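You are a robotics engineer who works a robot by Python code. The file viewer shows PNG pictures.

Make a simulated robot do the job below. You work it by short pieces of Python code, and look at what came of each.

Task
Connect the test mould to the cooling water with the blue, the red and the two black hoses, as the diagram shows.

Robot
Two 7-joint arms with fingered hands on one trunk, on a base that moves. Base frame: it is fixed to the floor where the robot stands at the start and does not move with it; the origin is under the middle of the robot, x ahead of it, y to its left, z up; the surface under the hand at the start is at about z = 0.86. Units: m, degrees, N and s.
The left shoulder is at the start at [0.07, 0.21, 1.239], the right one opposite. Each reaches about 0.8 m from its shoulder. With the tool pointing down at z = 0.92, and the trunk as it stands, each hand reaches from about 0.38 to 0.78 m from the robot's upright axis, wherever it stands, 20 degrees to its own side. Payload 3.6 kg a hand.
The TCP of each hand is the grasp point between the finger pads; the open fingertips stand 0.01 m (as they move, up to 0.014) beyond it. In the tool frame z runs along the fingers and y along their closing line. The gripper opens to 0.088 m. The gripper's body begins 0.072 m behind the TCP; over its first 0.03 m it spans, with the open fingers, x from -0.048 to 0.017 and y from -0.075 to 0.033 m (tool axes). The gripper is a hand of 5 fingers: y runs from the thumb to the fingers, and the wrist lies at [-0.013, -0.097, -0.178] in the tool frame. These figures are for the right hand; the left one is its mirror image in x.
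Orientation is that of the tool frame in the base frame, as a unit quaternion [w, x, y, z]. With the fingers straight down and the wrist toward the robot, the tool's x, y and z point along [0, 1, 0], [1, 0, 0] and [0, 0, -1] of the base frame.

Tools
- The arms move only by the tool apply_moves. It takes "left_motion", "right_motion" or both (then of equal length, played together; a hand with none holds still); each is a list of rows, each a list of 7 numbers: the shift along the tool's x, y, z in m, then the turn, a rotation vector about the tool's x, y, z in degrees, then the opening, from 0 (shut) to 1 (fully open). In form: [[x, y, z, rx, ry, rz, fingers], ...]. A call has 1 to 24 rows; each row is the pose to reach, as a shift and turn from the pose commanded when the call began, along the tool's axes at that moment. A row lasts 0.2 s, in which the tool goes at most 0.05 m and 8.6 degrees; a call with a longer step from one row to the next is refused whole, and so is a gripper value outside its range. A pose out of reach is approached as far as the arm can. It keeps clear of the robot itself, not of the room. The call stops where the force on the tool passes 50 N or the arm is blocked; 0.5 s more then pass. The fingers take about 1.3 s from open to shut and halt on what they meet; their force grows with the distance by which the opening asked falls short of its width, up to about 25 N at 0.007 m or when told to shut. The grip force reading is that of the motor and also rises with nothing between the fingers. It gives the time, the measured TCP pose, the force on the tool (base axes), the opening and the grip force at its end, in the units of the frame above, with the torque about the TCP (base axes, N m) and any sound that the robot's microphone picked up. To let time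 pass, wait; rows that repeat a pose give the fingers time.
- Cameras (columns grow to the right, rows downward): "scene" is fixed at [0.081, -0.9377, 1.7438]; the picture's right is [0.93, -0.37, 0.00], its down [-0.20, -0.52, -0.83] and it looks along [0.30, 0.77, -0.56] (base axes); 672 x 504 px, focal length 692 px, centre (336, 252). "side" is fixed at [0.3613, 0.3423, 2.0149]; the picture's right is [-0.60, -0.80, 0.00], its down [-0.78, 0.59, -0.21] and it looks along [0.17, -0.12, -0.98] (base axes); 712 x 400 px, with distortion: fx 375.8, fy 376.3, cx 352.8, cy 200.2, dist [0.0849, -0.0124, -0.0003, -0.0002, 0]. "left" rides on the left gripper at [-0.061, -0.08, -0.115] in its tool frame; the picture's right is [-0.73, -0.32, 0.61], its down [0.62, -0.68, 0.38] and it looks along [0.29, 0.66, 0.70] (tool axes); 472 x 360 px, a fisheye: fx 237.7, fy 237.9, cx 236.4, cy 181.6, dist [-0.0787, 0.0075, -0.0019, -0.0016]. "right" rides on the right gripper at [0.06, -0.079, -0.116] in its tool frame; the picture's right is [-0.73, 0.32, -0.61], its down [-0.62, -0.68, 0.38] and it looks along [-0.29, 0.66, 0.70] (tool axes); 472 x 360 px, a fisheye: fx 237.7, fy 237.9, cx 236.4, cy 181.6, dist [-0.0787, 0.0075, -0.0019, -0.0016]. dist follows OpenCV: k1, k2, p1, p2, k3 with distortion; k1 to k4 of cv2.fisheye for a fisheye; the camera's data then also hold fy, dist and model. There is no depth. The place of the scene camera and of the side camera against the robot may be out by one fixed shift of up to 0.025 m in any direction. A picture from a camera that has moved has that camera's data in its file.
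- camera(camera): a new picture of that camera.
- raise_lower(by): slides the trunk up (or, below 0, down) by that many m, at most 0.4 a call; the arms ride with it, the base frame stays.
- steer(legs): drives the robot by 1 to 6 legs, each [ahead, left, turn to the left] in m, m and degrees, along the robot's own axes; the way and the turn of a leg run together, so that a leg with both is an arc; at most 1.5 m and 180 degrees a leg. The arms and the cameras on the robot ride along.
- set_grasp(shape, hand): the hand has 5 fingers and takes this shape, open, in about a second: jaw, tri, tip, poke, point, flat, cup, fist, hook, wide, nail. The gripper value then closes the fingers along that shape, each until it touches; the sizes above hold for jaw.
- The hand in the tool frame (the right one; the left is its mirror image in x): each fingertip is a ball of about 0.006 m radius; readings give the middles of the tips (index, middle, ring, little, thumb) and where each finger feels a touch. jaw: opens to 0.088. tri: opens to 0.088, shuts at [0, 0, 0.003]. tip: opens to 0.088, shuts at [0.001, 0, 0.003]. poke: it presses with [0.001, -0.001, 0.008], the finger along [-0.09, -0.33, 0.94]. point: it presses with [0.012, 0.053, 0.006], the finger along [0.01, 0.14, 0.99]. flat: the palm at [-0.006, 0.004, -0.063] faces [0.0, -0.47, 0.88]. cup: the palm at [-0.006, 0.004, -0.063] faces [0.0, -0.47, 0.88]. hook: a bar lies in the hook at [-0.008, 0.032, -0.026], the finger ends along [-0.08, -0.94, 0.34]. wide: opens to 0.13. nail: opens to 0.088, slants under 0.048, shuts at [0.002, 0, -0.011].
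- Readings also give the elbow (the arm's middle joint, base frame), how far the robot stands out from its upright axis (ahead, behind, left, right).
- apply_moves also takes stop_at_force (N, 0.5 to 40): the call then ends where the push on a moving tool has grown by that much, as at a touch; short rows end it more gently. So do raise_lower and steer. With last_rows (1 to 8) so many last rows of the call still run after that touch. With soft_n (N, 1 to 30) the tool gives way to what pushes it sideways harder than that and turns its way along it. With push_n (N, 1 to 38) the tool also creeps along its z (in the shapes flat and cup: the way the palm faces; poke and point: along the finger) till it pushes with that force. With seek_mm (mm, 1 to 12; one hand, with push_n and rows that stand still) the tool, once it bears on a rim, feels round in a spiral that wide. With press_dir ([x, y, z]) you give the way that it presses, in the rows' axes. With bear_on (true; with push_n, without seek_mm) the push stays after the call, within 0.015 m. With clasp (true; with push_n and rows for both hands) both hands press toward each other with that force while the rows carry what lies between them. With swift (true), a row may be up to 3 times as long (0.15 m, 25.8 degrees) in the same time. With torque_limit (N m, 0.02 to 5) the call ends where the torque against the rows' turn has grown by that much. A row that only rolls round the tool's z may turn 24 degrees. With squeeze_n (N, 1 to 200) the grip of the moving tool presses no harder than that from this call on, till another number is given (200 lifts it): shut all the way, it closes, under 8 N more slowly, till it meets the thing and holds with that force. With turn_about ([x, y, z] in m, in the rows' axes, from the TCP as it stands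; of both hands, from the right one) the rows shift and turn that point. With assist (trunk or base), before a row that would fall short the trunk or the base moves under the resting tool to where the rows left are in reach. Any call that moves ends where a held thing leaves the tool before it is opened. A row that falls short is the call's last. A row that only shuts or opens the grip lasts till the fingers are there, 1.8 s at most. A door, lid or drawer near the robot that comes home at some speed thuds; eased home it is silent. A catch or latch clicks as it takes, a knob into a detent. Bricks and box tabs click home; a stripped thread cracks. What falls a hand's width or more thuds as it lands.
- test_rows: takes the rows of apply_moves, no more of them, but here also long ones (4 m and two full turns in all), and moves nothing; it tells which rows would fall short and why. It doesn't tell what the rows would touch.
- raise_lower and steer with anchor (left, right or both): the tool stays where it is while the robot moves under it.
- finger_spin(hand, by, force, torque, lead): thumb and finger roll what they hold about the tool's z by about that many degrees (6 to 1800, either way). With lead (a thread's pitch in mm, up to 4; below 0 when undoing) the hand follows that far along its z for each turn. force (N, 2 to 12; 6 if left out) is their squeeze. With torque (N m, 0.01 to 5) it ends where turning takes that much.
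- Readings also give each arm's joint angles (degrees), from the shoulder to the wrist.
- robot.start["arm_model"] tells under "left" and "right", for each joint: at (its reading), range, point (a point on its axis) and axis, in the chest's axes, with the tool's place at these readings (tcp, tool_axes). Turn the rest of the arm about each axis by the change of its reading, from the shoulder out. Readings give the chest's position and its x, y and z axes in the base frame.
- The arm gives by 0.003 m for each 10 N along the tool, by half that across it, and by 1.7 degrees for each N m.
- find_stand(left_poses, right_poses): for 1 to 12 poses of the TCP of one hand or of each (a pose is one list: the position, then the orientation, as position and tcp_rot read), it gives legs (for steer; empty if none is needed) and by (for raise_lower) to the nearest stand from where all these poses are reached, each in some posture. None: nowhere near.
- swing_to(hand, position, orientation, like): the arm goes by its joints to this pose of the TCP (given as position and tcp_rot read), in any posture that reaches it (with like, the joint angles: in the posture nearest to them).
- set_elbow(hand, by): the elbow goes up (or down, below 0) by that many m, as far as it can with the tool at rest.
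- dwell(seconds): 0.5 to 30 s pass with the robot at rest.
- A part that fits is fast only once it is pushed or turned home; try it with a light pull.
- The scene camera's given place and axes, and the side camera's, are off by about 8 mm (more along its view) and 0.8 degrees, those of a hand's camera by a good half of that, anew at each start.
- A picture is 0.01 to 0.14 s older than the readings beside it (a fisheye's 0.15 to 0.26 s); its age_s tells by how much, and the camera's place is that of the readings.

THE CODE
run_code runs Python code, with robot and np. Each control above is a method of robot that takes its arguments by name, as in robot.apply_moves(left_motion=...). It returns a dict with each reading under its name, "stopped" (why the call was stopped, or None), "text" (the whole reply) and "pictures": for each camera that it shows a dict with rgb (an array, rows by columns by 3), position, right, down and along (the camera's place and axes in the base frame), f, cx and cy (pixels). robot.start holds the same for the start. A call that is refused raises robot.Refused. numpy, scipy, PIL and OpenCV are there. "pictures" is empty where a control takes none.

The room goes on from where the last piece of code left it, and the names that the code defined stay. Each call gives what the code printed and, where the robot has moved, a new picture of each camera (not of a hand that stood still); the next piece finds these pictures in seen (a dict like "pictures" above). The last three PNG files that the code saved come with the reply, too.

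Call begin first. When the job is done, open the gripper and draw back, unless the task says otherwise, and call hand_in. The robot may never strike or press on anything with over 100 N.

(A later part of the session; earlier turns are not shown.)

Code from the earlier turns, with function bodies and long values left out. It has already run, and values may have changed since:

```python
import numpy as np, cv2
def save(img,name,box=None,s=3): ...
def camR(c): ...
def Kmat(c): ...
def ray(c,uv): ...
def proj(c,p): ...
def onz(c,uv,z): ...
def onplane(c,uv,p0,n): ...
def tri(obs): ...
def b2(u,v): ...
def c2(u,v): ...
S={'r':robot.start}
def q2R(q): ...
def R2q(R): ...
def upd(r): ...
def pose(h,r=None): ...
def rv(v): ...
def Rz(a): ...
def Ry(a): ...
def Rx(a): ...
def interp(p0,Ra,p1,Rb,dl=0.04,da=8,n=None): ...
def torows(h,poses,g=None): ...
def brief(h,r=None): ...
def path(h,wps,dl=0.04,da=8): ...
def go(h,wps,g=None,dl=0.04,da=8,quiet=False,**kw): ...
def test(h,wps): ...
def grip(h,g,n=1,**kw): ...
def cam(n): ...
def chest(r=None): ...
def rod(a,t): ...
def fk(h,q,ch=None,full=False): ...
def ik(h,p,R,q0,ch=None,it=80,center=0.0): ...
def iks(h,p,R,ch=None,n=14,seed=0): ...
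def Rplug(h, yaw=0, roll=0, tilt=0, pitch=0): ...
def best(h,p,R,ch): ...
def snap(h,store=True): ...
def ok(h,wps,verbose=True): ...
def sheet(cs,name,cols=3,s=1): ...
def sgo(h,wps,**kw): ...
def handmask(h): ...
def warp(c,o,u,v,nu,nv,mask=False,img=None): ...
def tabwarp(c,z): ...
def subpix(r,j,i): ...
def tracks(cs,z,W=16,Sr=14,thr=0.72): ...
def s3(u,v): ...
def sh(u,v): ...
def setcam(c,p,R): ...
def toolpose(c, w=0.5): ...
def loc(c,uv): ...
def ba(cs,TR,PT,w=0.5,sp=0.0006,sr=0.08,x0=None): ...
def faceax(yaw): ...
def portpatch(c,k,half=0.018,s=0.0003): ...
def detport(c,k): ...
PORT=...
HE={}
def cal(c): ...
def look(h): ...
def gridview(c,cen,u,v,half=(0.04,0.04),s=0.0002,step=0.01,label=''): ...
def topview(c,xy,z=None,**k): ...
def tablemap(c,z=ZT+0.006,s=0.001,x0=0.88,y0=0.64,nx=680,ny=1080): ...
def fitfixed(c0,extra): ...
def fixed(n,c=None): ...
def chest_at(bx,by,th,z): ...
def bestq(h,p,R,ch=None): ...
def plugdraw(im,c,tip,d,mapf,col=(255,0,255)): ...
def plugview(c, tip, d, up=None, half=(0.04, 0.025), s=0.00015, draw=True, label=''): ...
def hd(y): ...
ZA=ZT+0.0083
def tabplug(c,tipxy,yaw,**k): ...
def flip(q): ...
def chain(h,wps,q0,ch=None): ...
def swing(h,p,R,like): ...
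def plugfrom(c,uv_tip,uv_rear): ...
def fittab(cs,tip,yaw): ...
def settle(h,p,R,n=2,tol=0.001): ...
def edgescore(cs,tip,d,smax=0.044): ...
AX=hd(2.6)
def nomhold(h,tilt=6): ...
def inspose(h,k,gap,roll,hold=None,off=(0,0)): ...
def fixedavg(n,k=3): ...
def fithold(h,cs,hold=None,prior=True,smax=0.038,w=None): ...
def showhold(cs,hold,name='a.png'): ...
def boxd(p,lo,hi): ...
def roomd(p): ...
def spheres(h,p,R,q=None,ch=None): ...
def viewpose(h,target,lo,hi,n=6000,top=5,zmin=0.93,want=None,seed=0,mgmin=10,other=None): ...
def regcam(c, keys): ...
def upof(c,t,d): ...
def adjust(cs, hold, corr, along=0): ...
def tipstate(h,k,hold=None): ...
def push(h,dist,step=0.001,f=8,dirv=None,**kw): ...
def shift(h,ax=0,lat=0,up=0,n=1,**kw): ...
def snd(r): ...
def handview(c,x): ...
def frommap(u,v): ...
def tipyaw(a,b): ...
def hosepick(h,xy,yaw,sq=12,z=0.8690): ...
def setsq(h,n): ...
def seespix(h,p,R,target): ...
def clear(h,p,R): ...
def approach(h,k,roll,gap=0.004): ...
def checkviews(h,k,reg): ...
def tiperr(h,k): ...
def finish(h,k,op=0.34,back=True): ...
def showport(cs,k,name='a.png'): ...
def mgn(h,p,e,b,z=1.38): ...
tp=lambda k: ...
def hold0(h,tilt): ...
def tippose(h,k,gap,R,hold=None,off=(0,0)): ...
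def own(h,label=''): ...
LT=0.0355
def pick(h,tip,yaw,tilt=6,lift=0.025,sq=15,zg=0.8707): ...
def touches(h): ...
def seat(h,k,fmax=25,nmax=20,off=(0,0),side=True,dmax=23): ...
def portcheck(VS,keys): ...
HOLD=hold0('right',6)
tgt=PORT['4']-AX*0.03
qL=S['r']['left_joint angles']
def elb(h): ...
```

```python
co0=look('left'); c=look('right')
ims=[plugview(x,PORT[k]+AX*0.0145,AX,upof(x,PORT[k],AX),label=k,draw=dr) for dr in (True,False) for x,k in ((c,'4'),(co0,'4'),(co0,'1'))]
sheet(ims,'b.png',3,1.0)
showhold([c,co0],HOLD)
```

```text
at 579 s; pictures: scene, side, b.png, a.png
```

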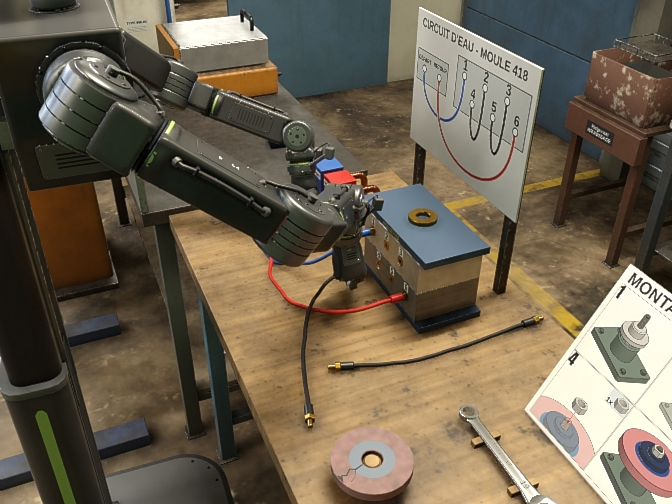

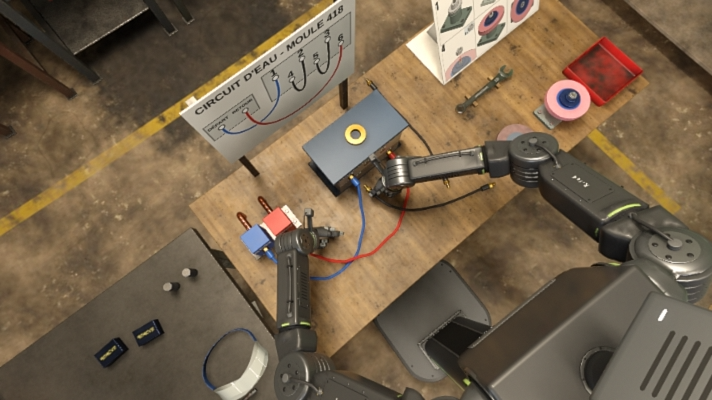

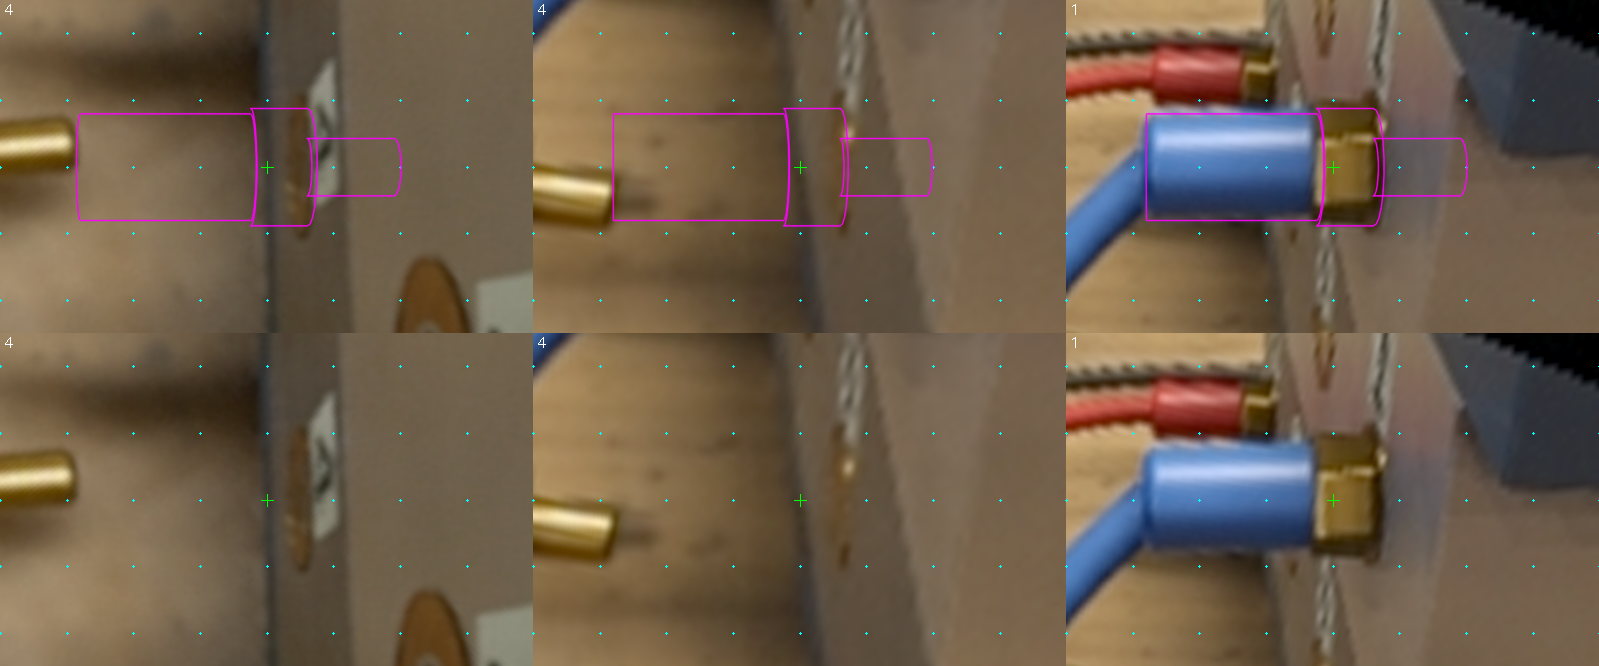

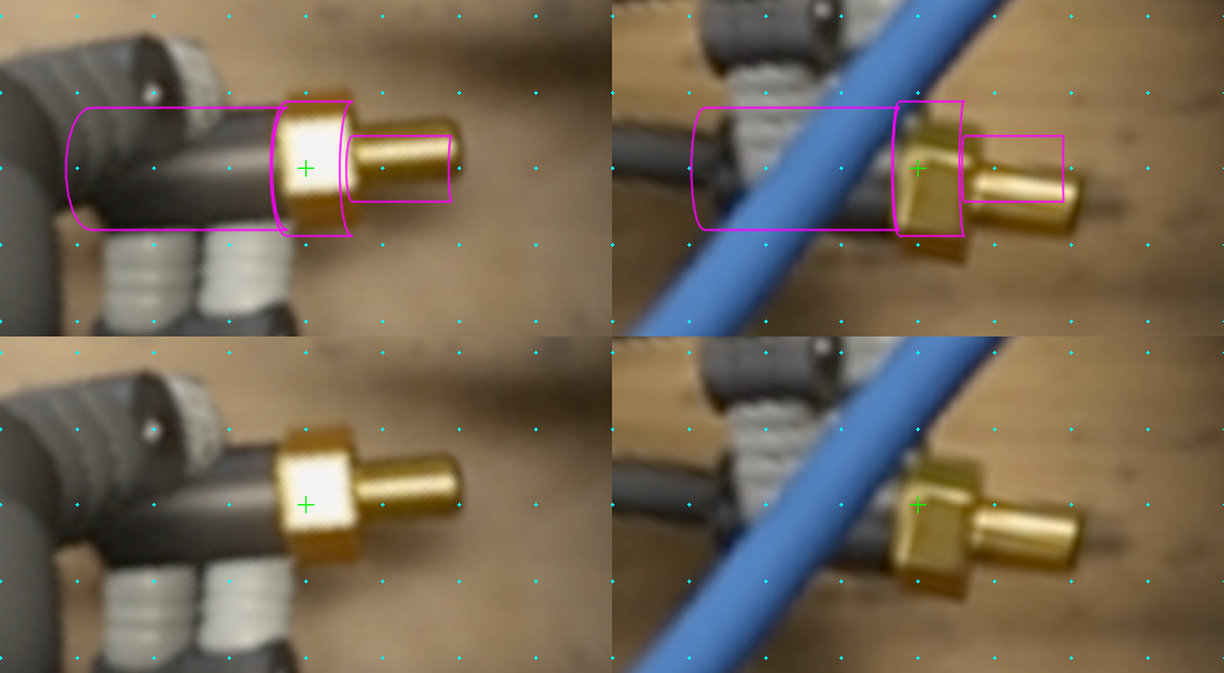

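```python
HOLD=adjust([c,co0],HOLD,[(2.5,-0.3),(-5.1,-1.2)],1.3)
p,R=inspose('right','4',0.022,42); print(p, 'wrist',p+R@np.array([-0.013,-0.097,-0.178]),'cam',p+R@HE['right'][0], clear('right',p,R))
p2,R2=inspose('right','4',-0.017,42); print(clear('right',p2,R2), ok('right',[(p,R),(p2,R2)]))
sgo('right',[(p,R)],dl=0.008,da=3)
c=look('right'); co0=look('left'); showhold([c,co0],HOLD); print(S['r']['right_touch'])
```

```text
hold (array([ 0.035 , -0.0007,  0.0108]), array([ 0.9785, -0.0071,  0.2062])) | world tip [0.5634 0.165  0.9086] yaw 7.4 pitch -3.3
[0.5384 0.1572 0.9145] wrist [0.4916 0.1126 1.107 ] cam [0.5754 0.1308 1.0594] (np.float64(0.004), np.float64(0.118))
(np.float64(-0.01), np.float64(0.13)) True
right t 579.4 p [0.5378 0.157  0.9138] F [0.5, 0.6, -1.0] T [0.0, 0.02, -0.01] w 0.0134 gf 15.0 J [52.3, 18.0, -87.9, 72.2, 51.6, -62.0, 157.1] stop: None
   err 0.0009 0.20
[[0.0058, 0.0068, 0.003], [-0.008, 0.0087, 0.0021], None, None, [0.0004, -0.0082, 0.0021]]
at 580 s; pictures: scene, right, side, a.png
```

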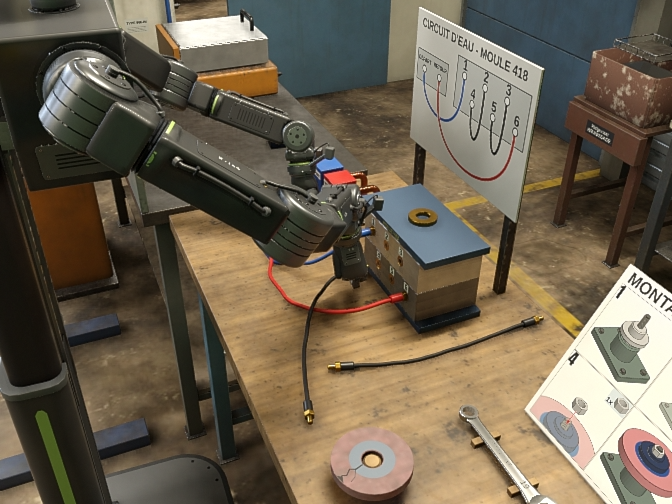

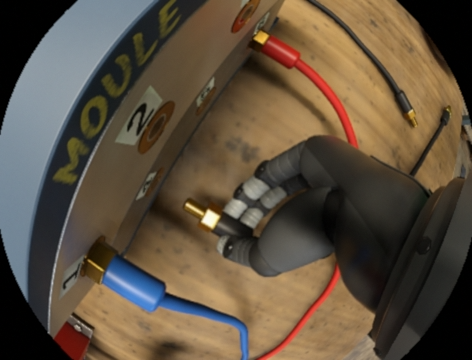

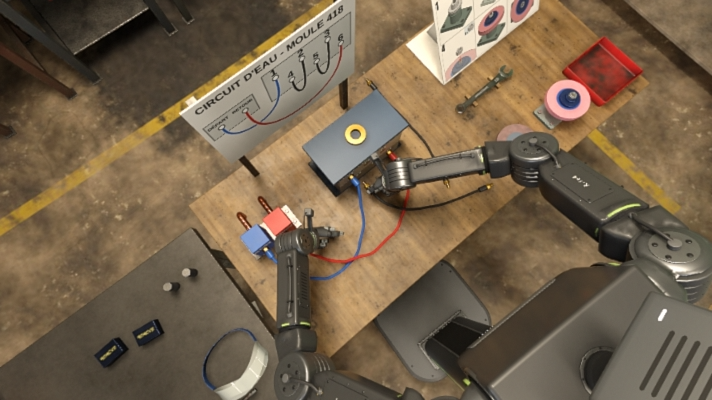

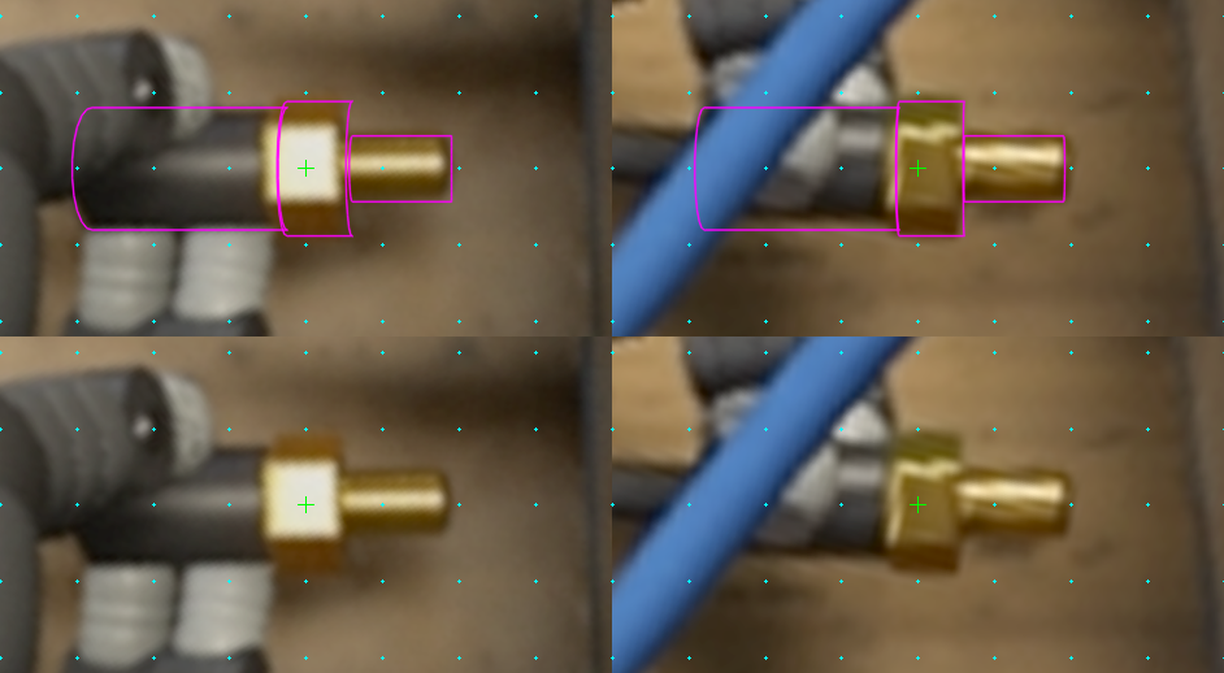

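```python
HOLD=adjust([c,co0],HOLD,[(0.3,0.2),(-0.2,-0.2)],-0.7)
approach('right','4',42)
res=seat('right','4'); print(res)
```

```text
hold (array([ 0.0343, -0.0009,  0.0108]), array([ 0.9784, -0.01  ,  0.2063])) | world tip [0.5736 0.1618 0.9116] yaw 2.6 pitch 0.0
depth -6.8 lat 0.8 up -0.3 F [ 0.  -0.7 -0.7] w 0.0128 stop: None sound: None
depth -5.2 lat -2.1 up 2.1 F [-0.2  0.6 -0.7] w 0.0128 stop: None sound: None
[-2.2 -1.4 -0.5] [0.3, -0.2, -1.2] 0.0128 [ 7.6  6.8  3.  -8.   7.9  1.8  0.2 -7.7  1.9]
[ 1.1  0.2 -0.8] [-0.5, -0.4, -0.1] 0.0128 [ 6.2  7.1  4.1 -7.8  8.7  1.8  0.3 -7.2  2.7]
[ 2.4 -0.8  0.7] [0.2, -0.2, -1.5] 0.0128 [ 8.2  6.8  3.9 -8.3  7.9  2.   0.2 -7.6  2.9]
[3.8 0.5 1.6] [-3.2, -0.3, 0.0] 0.0127 [ 8.1  9.2  3.4 -8.   8.   1.9  0.5 -8.3  4.1]
[ 3.7 -0.4  0.1] [-4.5, -2.1, 0.3] 0.0127 [ 8.2  6.8  3.8 -7.9  8.1  1.3 -0.2 -8.2  3.3]
[7.3 0.5 0. ] [-3.9, -1.3, 0.3] 0.0127 [ 8.2  6.9  3.8 -7.7  7.8  1.9  0.  -8.1  2.6]
[ 6.5  1.4 -0.2] [-6.5, -1.7, -0.6] 0.0124 [ 6.9  7.3  3.7 -9.1  8.7  2.4 -0.2 -7.2  3.4]
[10.2 -0.7 -1.3] [-11.2, -2.1, 0.3] 0.0125 [ 7.   6.9  2.2 -7.7  7.5  1.8 -1.4 -7.7  2.6]
[11.5 -1.3  0.4] [-13.4, -2.0, -1.1] 0.0128 [ 7.4  7.2  2.9 -7.8  8.2  2.1 -1.  -8.4  2. ]
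[16.2 -0.4  0.4] [-11.2, -3.0, 0.0] 0.013 [ 6.9  8.   3.  -9.3  8.3  2.2 -1.4 -7.7  3. ]
   SOUND ['heard: snap']
True
at 591 s; pictures: scene, right, side, c.png
```

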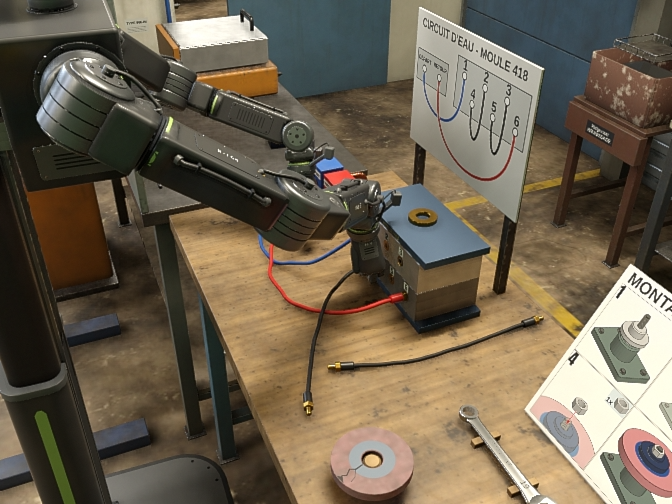

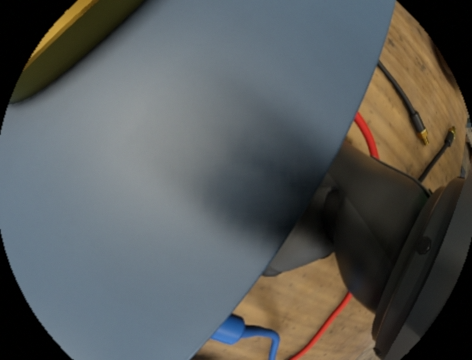

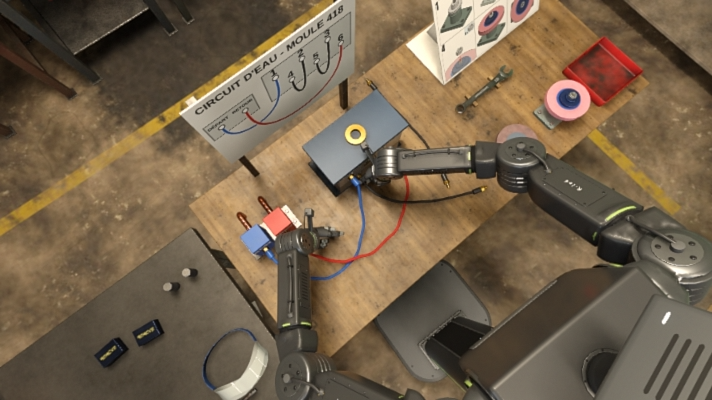

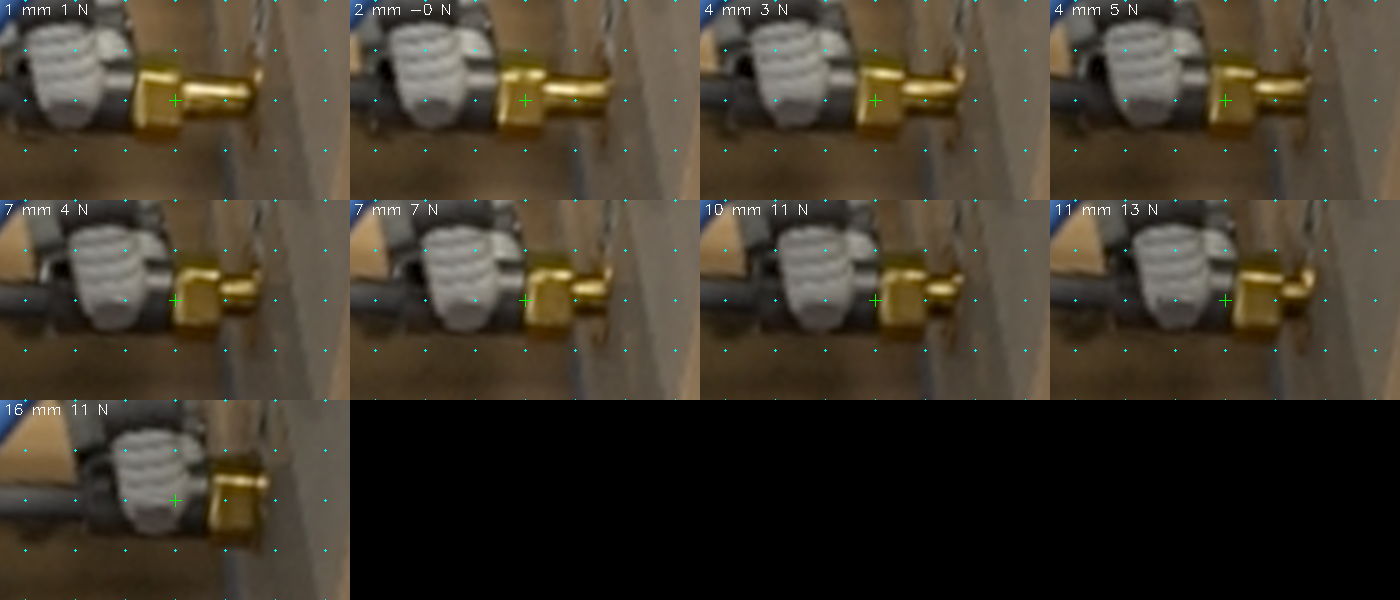

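```python
finish('right','4',op=0.30)
brief('right')
```

```text
depth 12.0 lat 1.0 up 0.6 F [ 6.3  1.  -0.1] w 0.0124 stop: None sound: None
pull held: True
right t 596.0 p [0.5725 0.1598 0.9146] F [0.2, 0.6, -0.1] T [0.02, -0.02, -0.01] w 0.027 gf 0.1 J [53.4, 12.8, -85.3, 60.8, 54.3, -61.0, 150.0] stop: None
right t 598.4 p [0.5165 0.1351 0.9733] F [0.6, -0.5, -0.1] T [-0.01, -0.01, -0.02] w 0.027 gf 0.0 J [54.9, 27.5, -85.7, 90.9, 51.4, -71.1, 163.0] stop: None
at 598 s; pictures: scene, right, side
```

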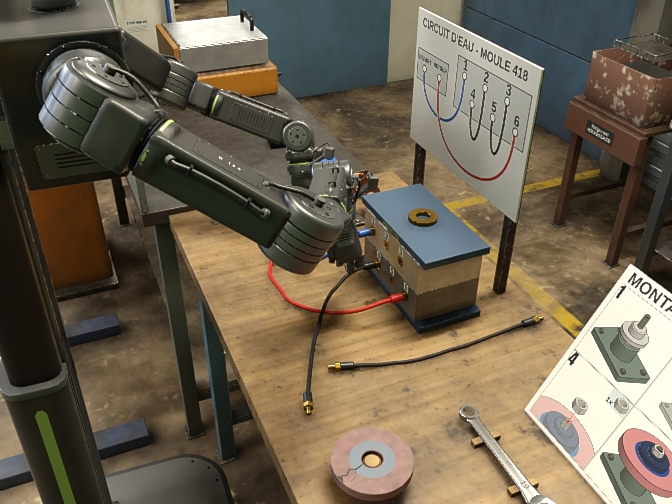

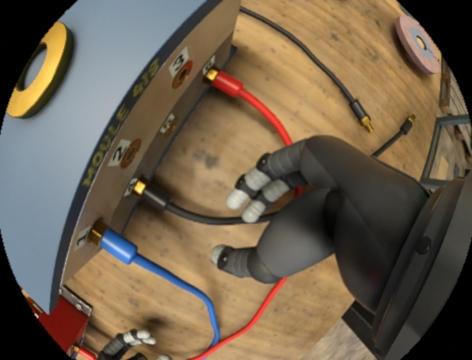

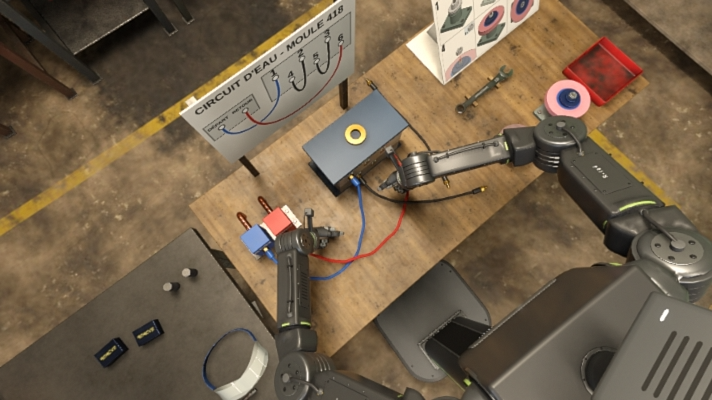

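```python
t1=np.array([0.407,-0.05,ZA]); y1=165
g1=t1-hd(y1)*LT
wps=[((0.46,0.08,1.0),Rplug('right',50,25,6)),((0.44,0.0,0.98),Rplug('right',110,5,6)),(g1+[0,0,0.05],Rplug('right',y1,0,6))]
chain('right',[pose('right')]+wps,S['r']['right_joint angles'],chest())
print(ok('right',wps))
m=tablemap(fixed('side')); save(m,'a.png') if m is not None else None
```

```text
0 [0.5165 0.1351 0.9733] 9 [ 56.  27. -87.  89.  52. -70. 163.] [ 0.33 -0.15  1.24]
1 [0.46 0.08 1.  ] 14 [  83.   30. -121.  105.   59.  -62.  132.] [ 0.36 -0.17  1.36]
2 [0.44 0.   0.98] 21 [  67.   56. -111.  115.   25.  -40.   74.] [ 0.27 -0.28  1.32]
3 [ 0.4413 -0.0592  0.9188] -99 [  76.   48. -133.   83.  -21.   24.   81.] [ 0.3  -0.25  1.33]
True
at 598 s; pictures: scene, side
```

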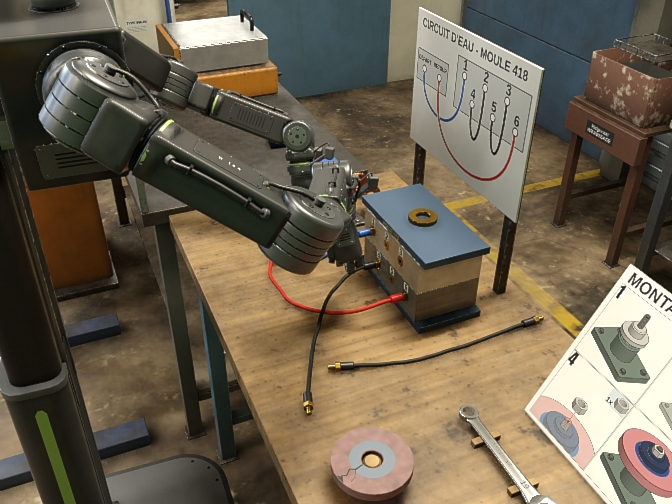

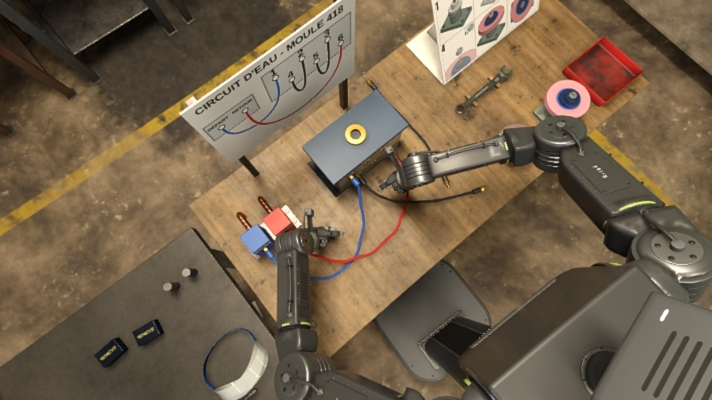

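```python
sgo('right',wps[:2],dl=0.025,da=7); print(elb('right'))
sgo('right',wps[2:],dl=0.02,da=6); print(elb('right'))
grip('right',0.34,1)
c=look('right')
t1,y1=fittab([c],t1,y1)
sheet([tabplug(c,t1,y1),tabplug(c,t1,y1,draw=False)],'a.png',2,1.3)
```

```text
right t 602.7 p [ 0.4414 -0.0016  0.9838] F [-0.6, -0.5, -0.4] T [-0.01, -0.01, 0.01] w 0.027 gf 0.1 J [72.0, 55.9, -116.8, 116.0, 23.4, -39.4, 77.7] stop: None
   err 0.0044 0.26
[[0.2699, -0.2782, 1.3281]]
right t 605.2 p [ 0.4381 -0.0572  0.9178] F [0.3, -0.6, -0.4] T [0.01, -0.01, 0.02] w 0.027 gf 0.0 J [82.7, 43.5, -145.4, 84.3, 3.1, 22.8, 63.1] stop: None
   err 0.0039 0.58
[[0.3186, -0.2361, 1.3459]]
plug [ 0.4061 -0.0489  0.8688] 162.9 score 703
at 606 s; pictures: scene, right, side, a.png
```

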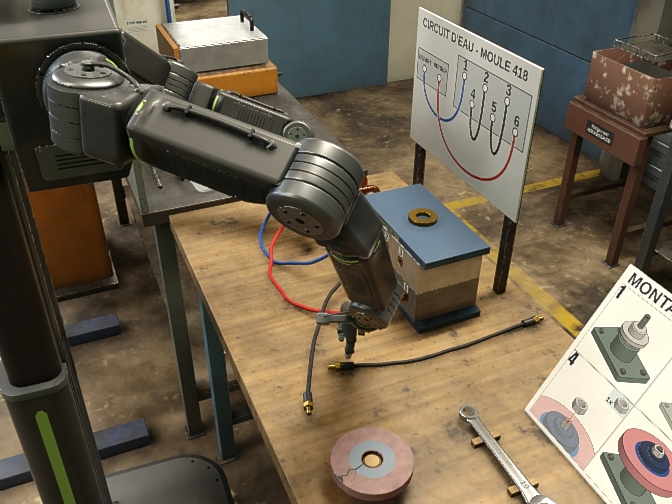

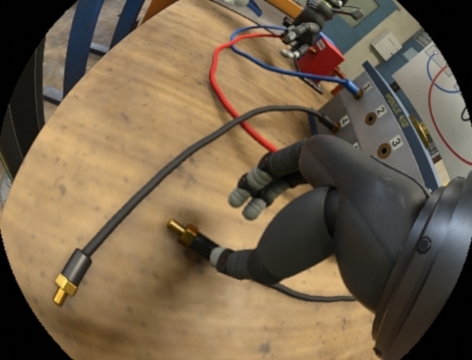

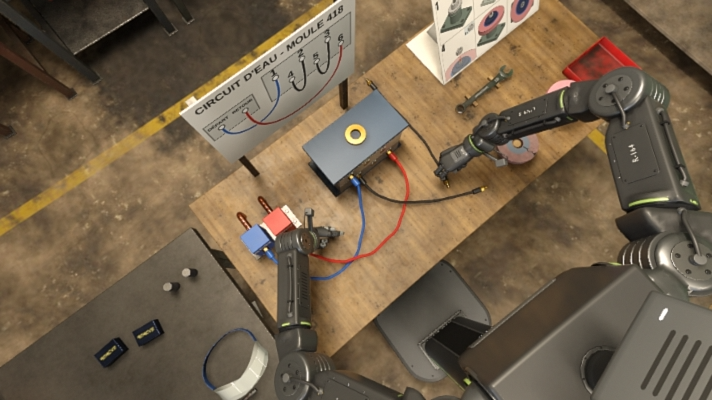

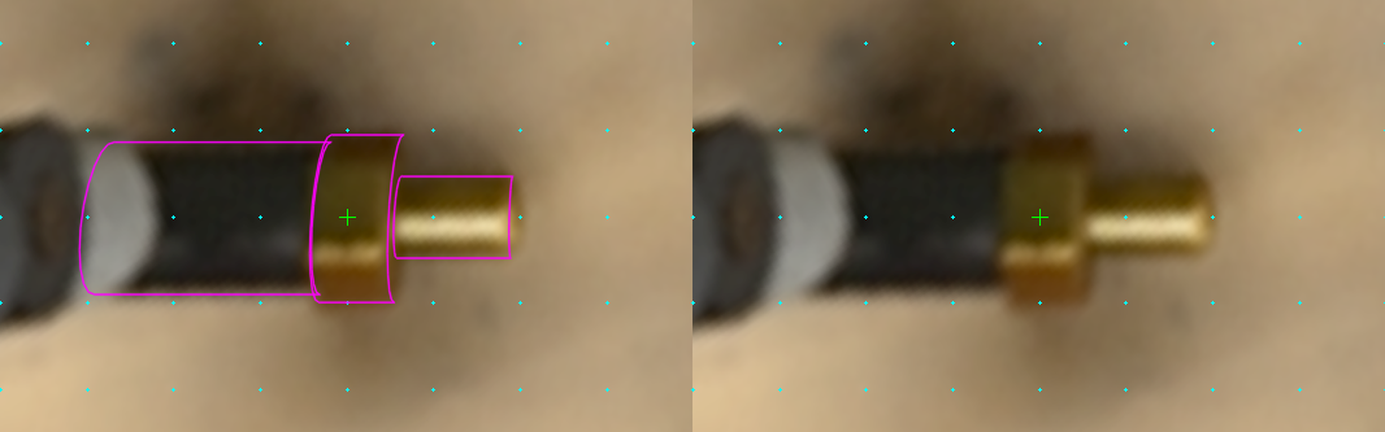

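```python
HOLD=hold0('right',6)
g1=t1-hd(y1)*LT; g1[2]=0.8707
carry=[((0.42,-0.06,0.93),Rplug('right',155,0,6)),((0.32,-0.08,0.94),Rplug('right',135,0,6)),((0.32,0.02,0.96),Rplug('right',95,5,6)),((0.42,0.09,0.965),Rplug('right',50,18,6)),((0.51,0.10,0.95),Rplug('right',10,20,6)),inspose('right','5',0.03,18),inspose('right','5',-0.017,18)]
wps=[(g1,Rplug('right',y1,0,6))]+carry
chain('right',[pose('right')]+wps,S['r']['right_joint angles'],chest())
print(ok('right',wps))
print(robot.start['arm_model']['right'] if False else '')
for ro in (12,15,18,22,26):
    p,R=inspose('right','5',-0.015,ro); print(ro,best('right',p,R,chest()), 'cam',(p+R@HE['right'][0]).round(3))
```

```text
0 [ 0.4382 -0.057   0.9178] 34 [  64.   53. -113.   84.  -47.   29.   99.] [ 0.27 -0.27  1.3 ]
1 [ 0.4401 -0.0594  0.8707] 41 [  54.   49. -106.   74.  -45.   29.   93.] [ 0.27 -0.25  1.26]
2 [ 0.42 -0.06  0.93] 35 [  63.   60. -112.   94.  -62.   20.  119.] [ 0.25 -0.29  1.31]
3 [ 0.32 -0.08  0.94] 5 [  71.   73. -135.  117.  -19.  -11.   84.] [ 0.19 -0.33  1.35]
4 [0.32 0.02 0.96] 13 [  40.   58. -101.  131.   -2.  -66.   96.] [ 0.21 -0.29  1.26]
5 [0.42  0.09  0.965] 4 [  77.   26. -123.  110.   44.  -71.  146.] [ 0.37 -0.15  1.32]
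6 [0.51 0.1  0.95] 9 [  76.   15. -119.   83.   66.  -70.  163.] [ 0.38 -0.1   1.32]
7 [0.5349 0.0976 0.9138] 10 [  70.   10. -118.   67.   67.  -69.  162.] [ 0.38 -0.07  1.28]
8 [0.5819 0.0997 0.9138] 14 [  68.    3. -117.   49.   72.  -67.  149.] [ 0.37 -0.03  1.28]
True

12 (np.float64(11.125615222125461), array([  68.8946,   -1.9275, -122.6215,   44.6035, -105.248 ,   69.8744,  -29.4542])) cam [0.624 0.152 1.05 ]
15 (np.float64(13.22574936540137), array([  69.395 ,    0.4395, -121.4168,   47.4244, -105.1339,   67.7743,  -29.298 ])) cam [0.624 0.145 1.052]
18 (np.float64(15.301138067631172), array([  69.6296,    2.7191, -120.0745,   49.8164, -105.0902,   65.6989,  -29.4755])) cam [0.625 0.137 1.054]
22 (np.float64(18.036593570623005), array([  69.5954,    5.6243, -118.1385,   52.4447, -104.9992,   62.9634,  -30.1889])) cam [0.625 0.127 1.056]
26 (np.float64(20.747823924230232), array([  69.2319,    8.3632, -116.1   ,   54.5144, -104.723 ,   60.2522,  -31.4228])) cam [0.625 0.117 1.057]
at 606 s; pictures: scene, side
```

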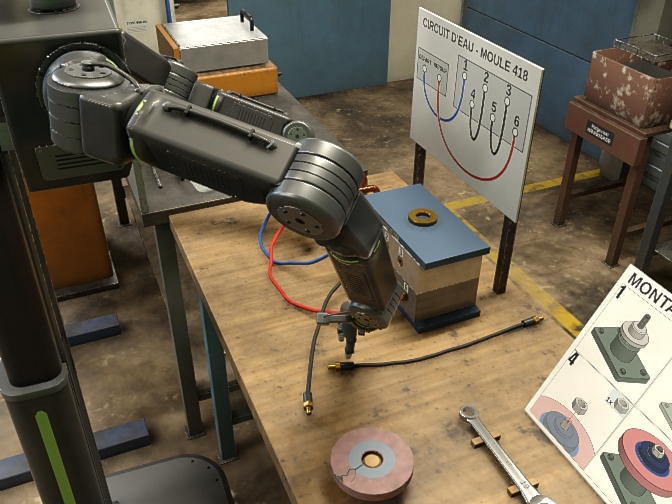

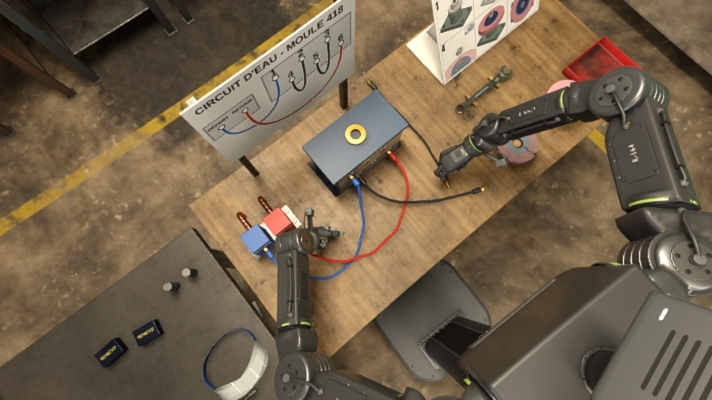

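```python
pick('right',t1+hd(y1)*0.0003,y1)
im0=own('right','picked')
sgo('right',carry[:2],dl=0.015,da=5); print(elb('right'))
im1=own('right','drawn'); sheet([im0,im1],'a.png',2,1.5)
```

```text
before closing [0.0005 0.0036 0.0006] [[0.007, 0.0218, 0.0027], [-0.0083, 0.0216, 0.0033], [-0.0207, -0.007, -0.0461], [-0.0301, -0.007, -0.0515], [-0.0005, -0.0215, 0.0033]]
right t 611.3 p [ 0.4403 -0.056   0.8712] F [0.1, -0.4, -0.5] T [-0.03, -0.01, -0.01] w 0.0127 gf 15.0 J [69.4, 42.7, -133.8, 74.6, -4.5, 23.3, 66.7] stop: None
[[0.0071, 0.0077, 0.0032], [-0.0079, 0.0083, 0.0023], None, None, [0.0013, -0.0079, 0.0021]]
[[0.0064, 0.0087, 0.0027], [-0.0068, 0.0085, 0.0025], None, None, [0.0015, -0.0078, 0.0015]] 0.011
613.1 0.011 15.1 [ 7.4  8.1  2.7 -7.5  8.3  1.6  1.5 -8.4  2.6]
right t 615.6 p [ 0.3205 -0.0809  0.9407] F [1.0, 0.6, -0.1] T [0.01, 0.02, 0.03] w 0.0109 gf 14.8 J [69.3, 73.9, -132.1, 117.2, -11.4, -10.7, 75.8] stop: None
   err 0.0012 0.41
[[0.1807, -0.3306, 1.3483]]
616.1 0.0109 15.3 [ 6.7  7.6  3.  -6.8  9.9  2.2  1.1 -7.4  2.4]
at 616 s; pictures: scene, right, side, a.png
```

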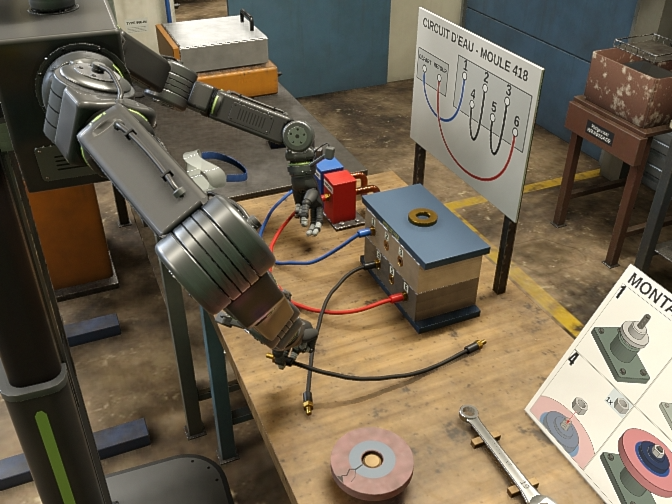

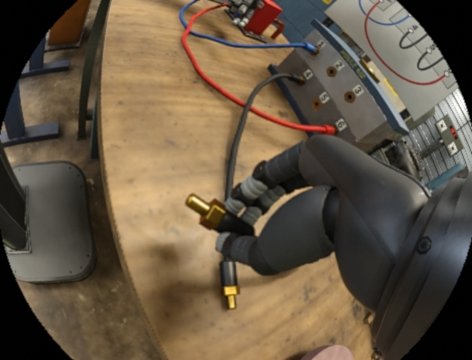

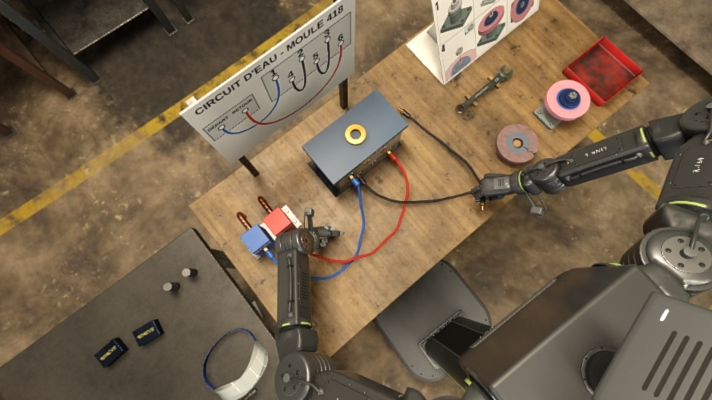

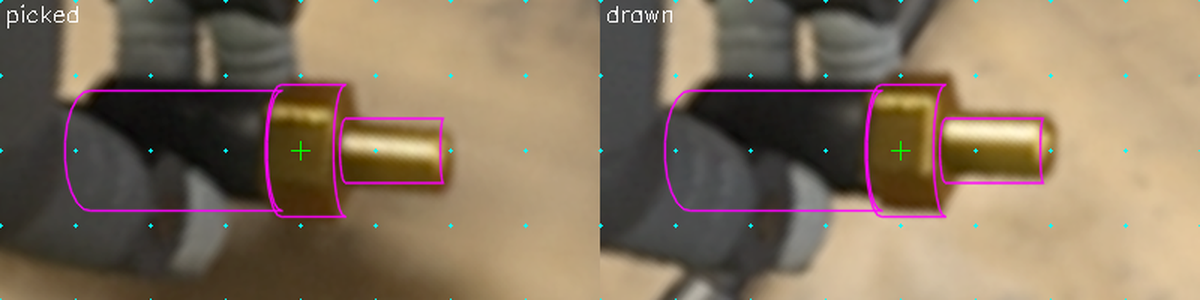

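```python
c=look('right'); cs_=fixedavg('scene'); 
showhold([c,cs_],HOLD); print(S['r']['right_touch'],S['r']['right_fingertips'])
```

```text
[[0.0083, 0.0077, 0.0028], [-0.0072, 0.0088, 0.0018], None, None, [0.0007, -0.0082, 0.002]] [[0.0083, 0.0109, 0.0035], [-0.0066, 0.0115, 0.0023], [-0.0208, -0.0032, -0.0549], [-0.0314, -0.0044, -0.0587], [0.0011, -0.011, 0.002]]
at 617 s; pictures: scene, side, a.png
```

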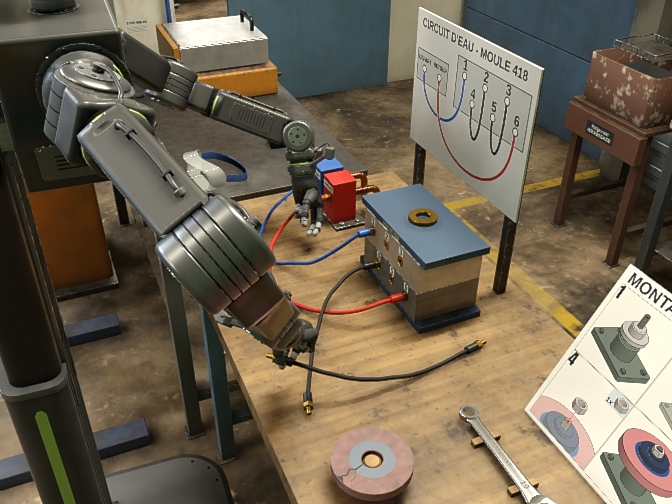

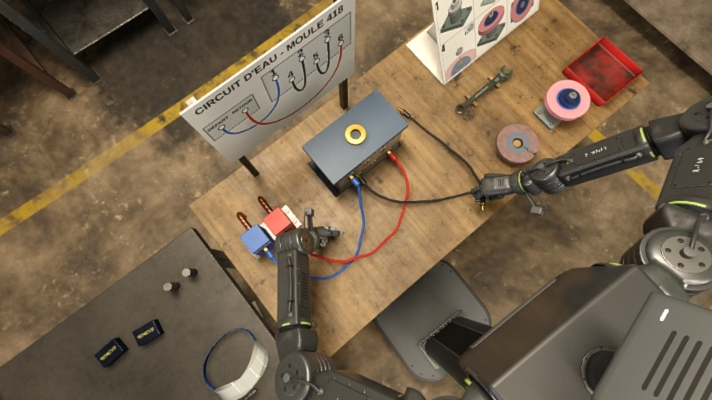

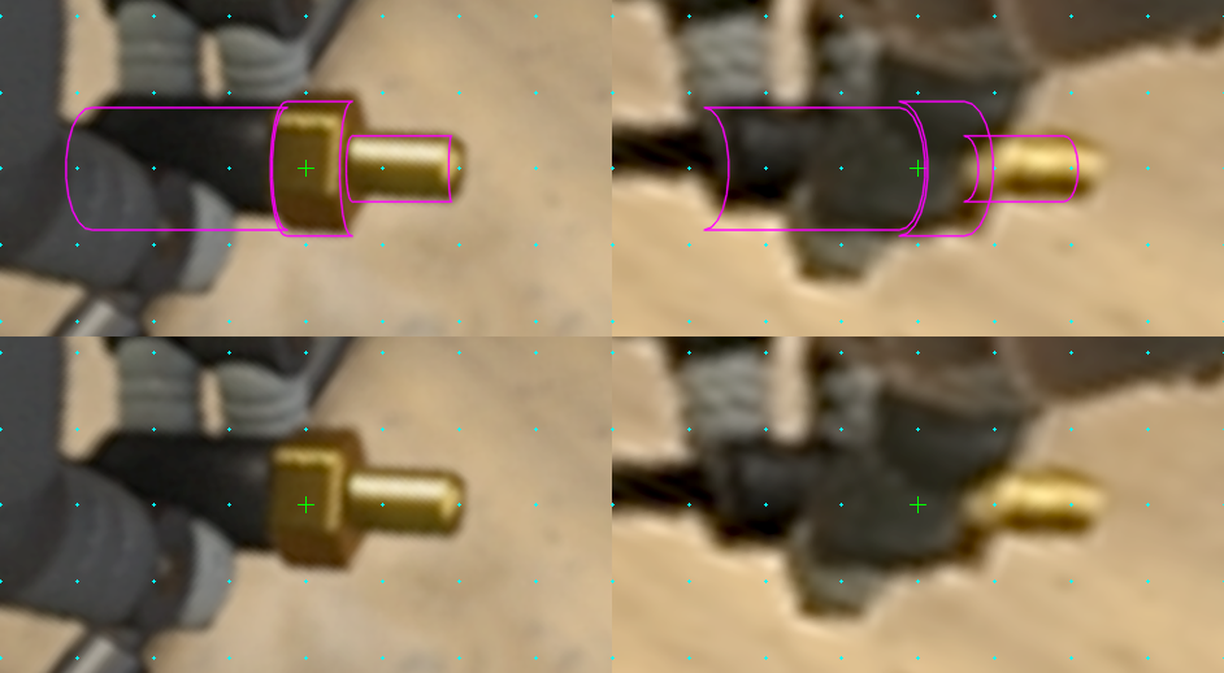

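```python
sgo('right',carry[2:4],dl=0.015,da=5); print(elb('right'))
im2=own('right','turned'); sheet([im1,im2],'a.png',2,1.5)
```

```text
right t 621.1 p [0.4197 0.0906 0.9642] F [0.7, -0.6, -0.4] T [0.01, 0.01, 0.0] w 0.0111 gf 15.0 J [65.7, 31.2, -109.8, 110.3, 38.7, -78.2, 137.3] stop: None
   err 0.0010 0.31
[[0.3396, -0.1771, 1.2828]]
621.6 0.0112 15.1 [ 8.9  7.7  3.3 -8.6  8.1  2.8  0.5 -8.   1.6]
at 622 s; pictures: scene, right, side, a.png
```

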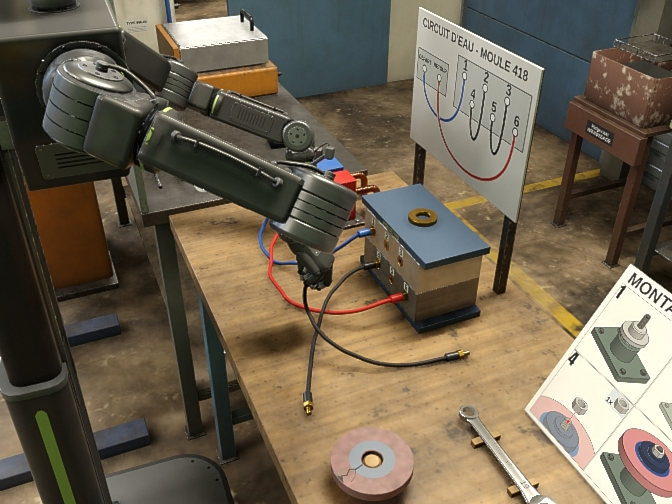

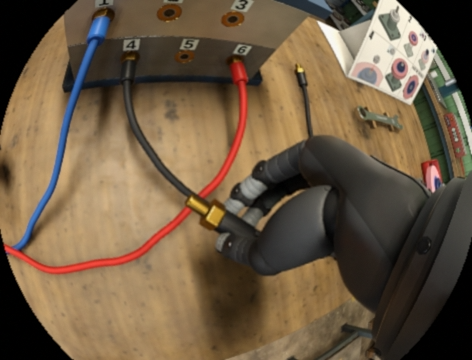

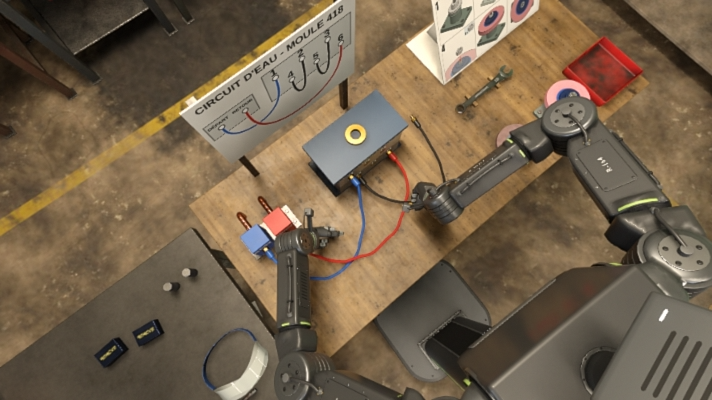

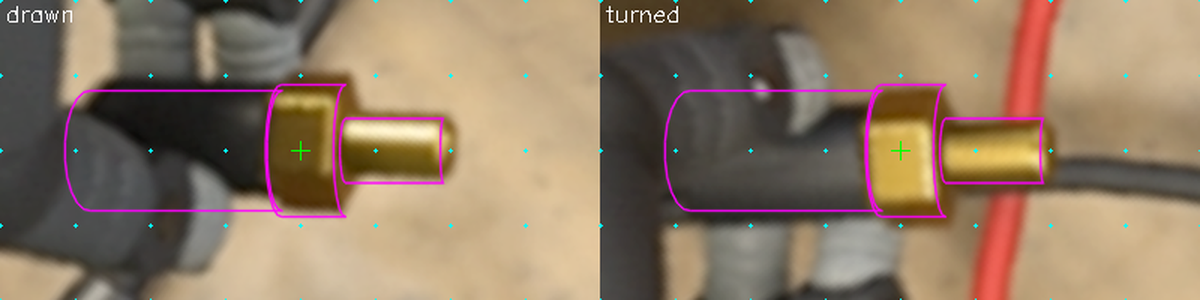

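```python
sgo('right',[((0.50,0.10,0.945),Rplug('right',12,19,6)),inspose('right','5',0.03,18)],dl=0.012,da=4,stop_at_force=5); print(elb('right'))
c=look('right'); co0=look('left')
ims=[plugview(x,PORT[k]+AX*0.0145,AX,upof(x,PORT[k],AX),label=k,draw=dr) for dr in (True,False) for x,k in ((c,'5'),(co0,'5'),(co0,'4'))]
sheet(ims,'b.png',3,1.0)
showhold([c,co0],HOLD); print(S['r']['right_touch'])
```

```text
right t 628.1 p [0.5365 0.0959 0.9145] F [-0.4, -0.6, -0.9] T [-0.02, 0.03, 0.0] w 0.0105 gf 14.5 J [66.1, 12.0, -110.6, 67.8, 60.6, -73.4, 160.0] stop: None
   err 0.0024 0.16
[[0.366, -0.0766, 1.2717]]
[[0.0069, 0.0068, 0.0015], [-0.0059, 0.0084, 0.0022], None, None, [0.0006, -0.0083, 0.0023]]
at 629 s; pictures: scene, right, side, b.png, a.png
```

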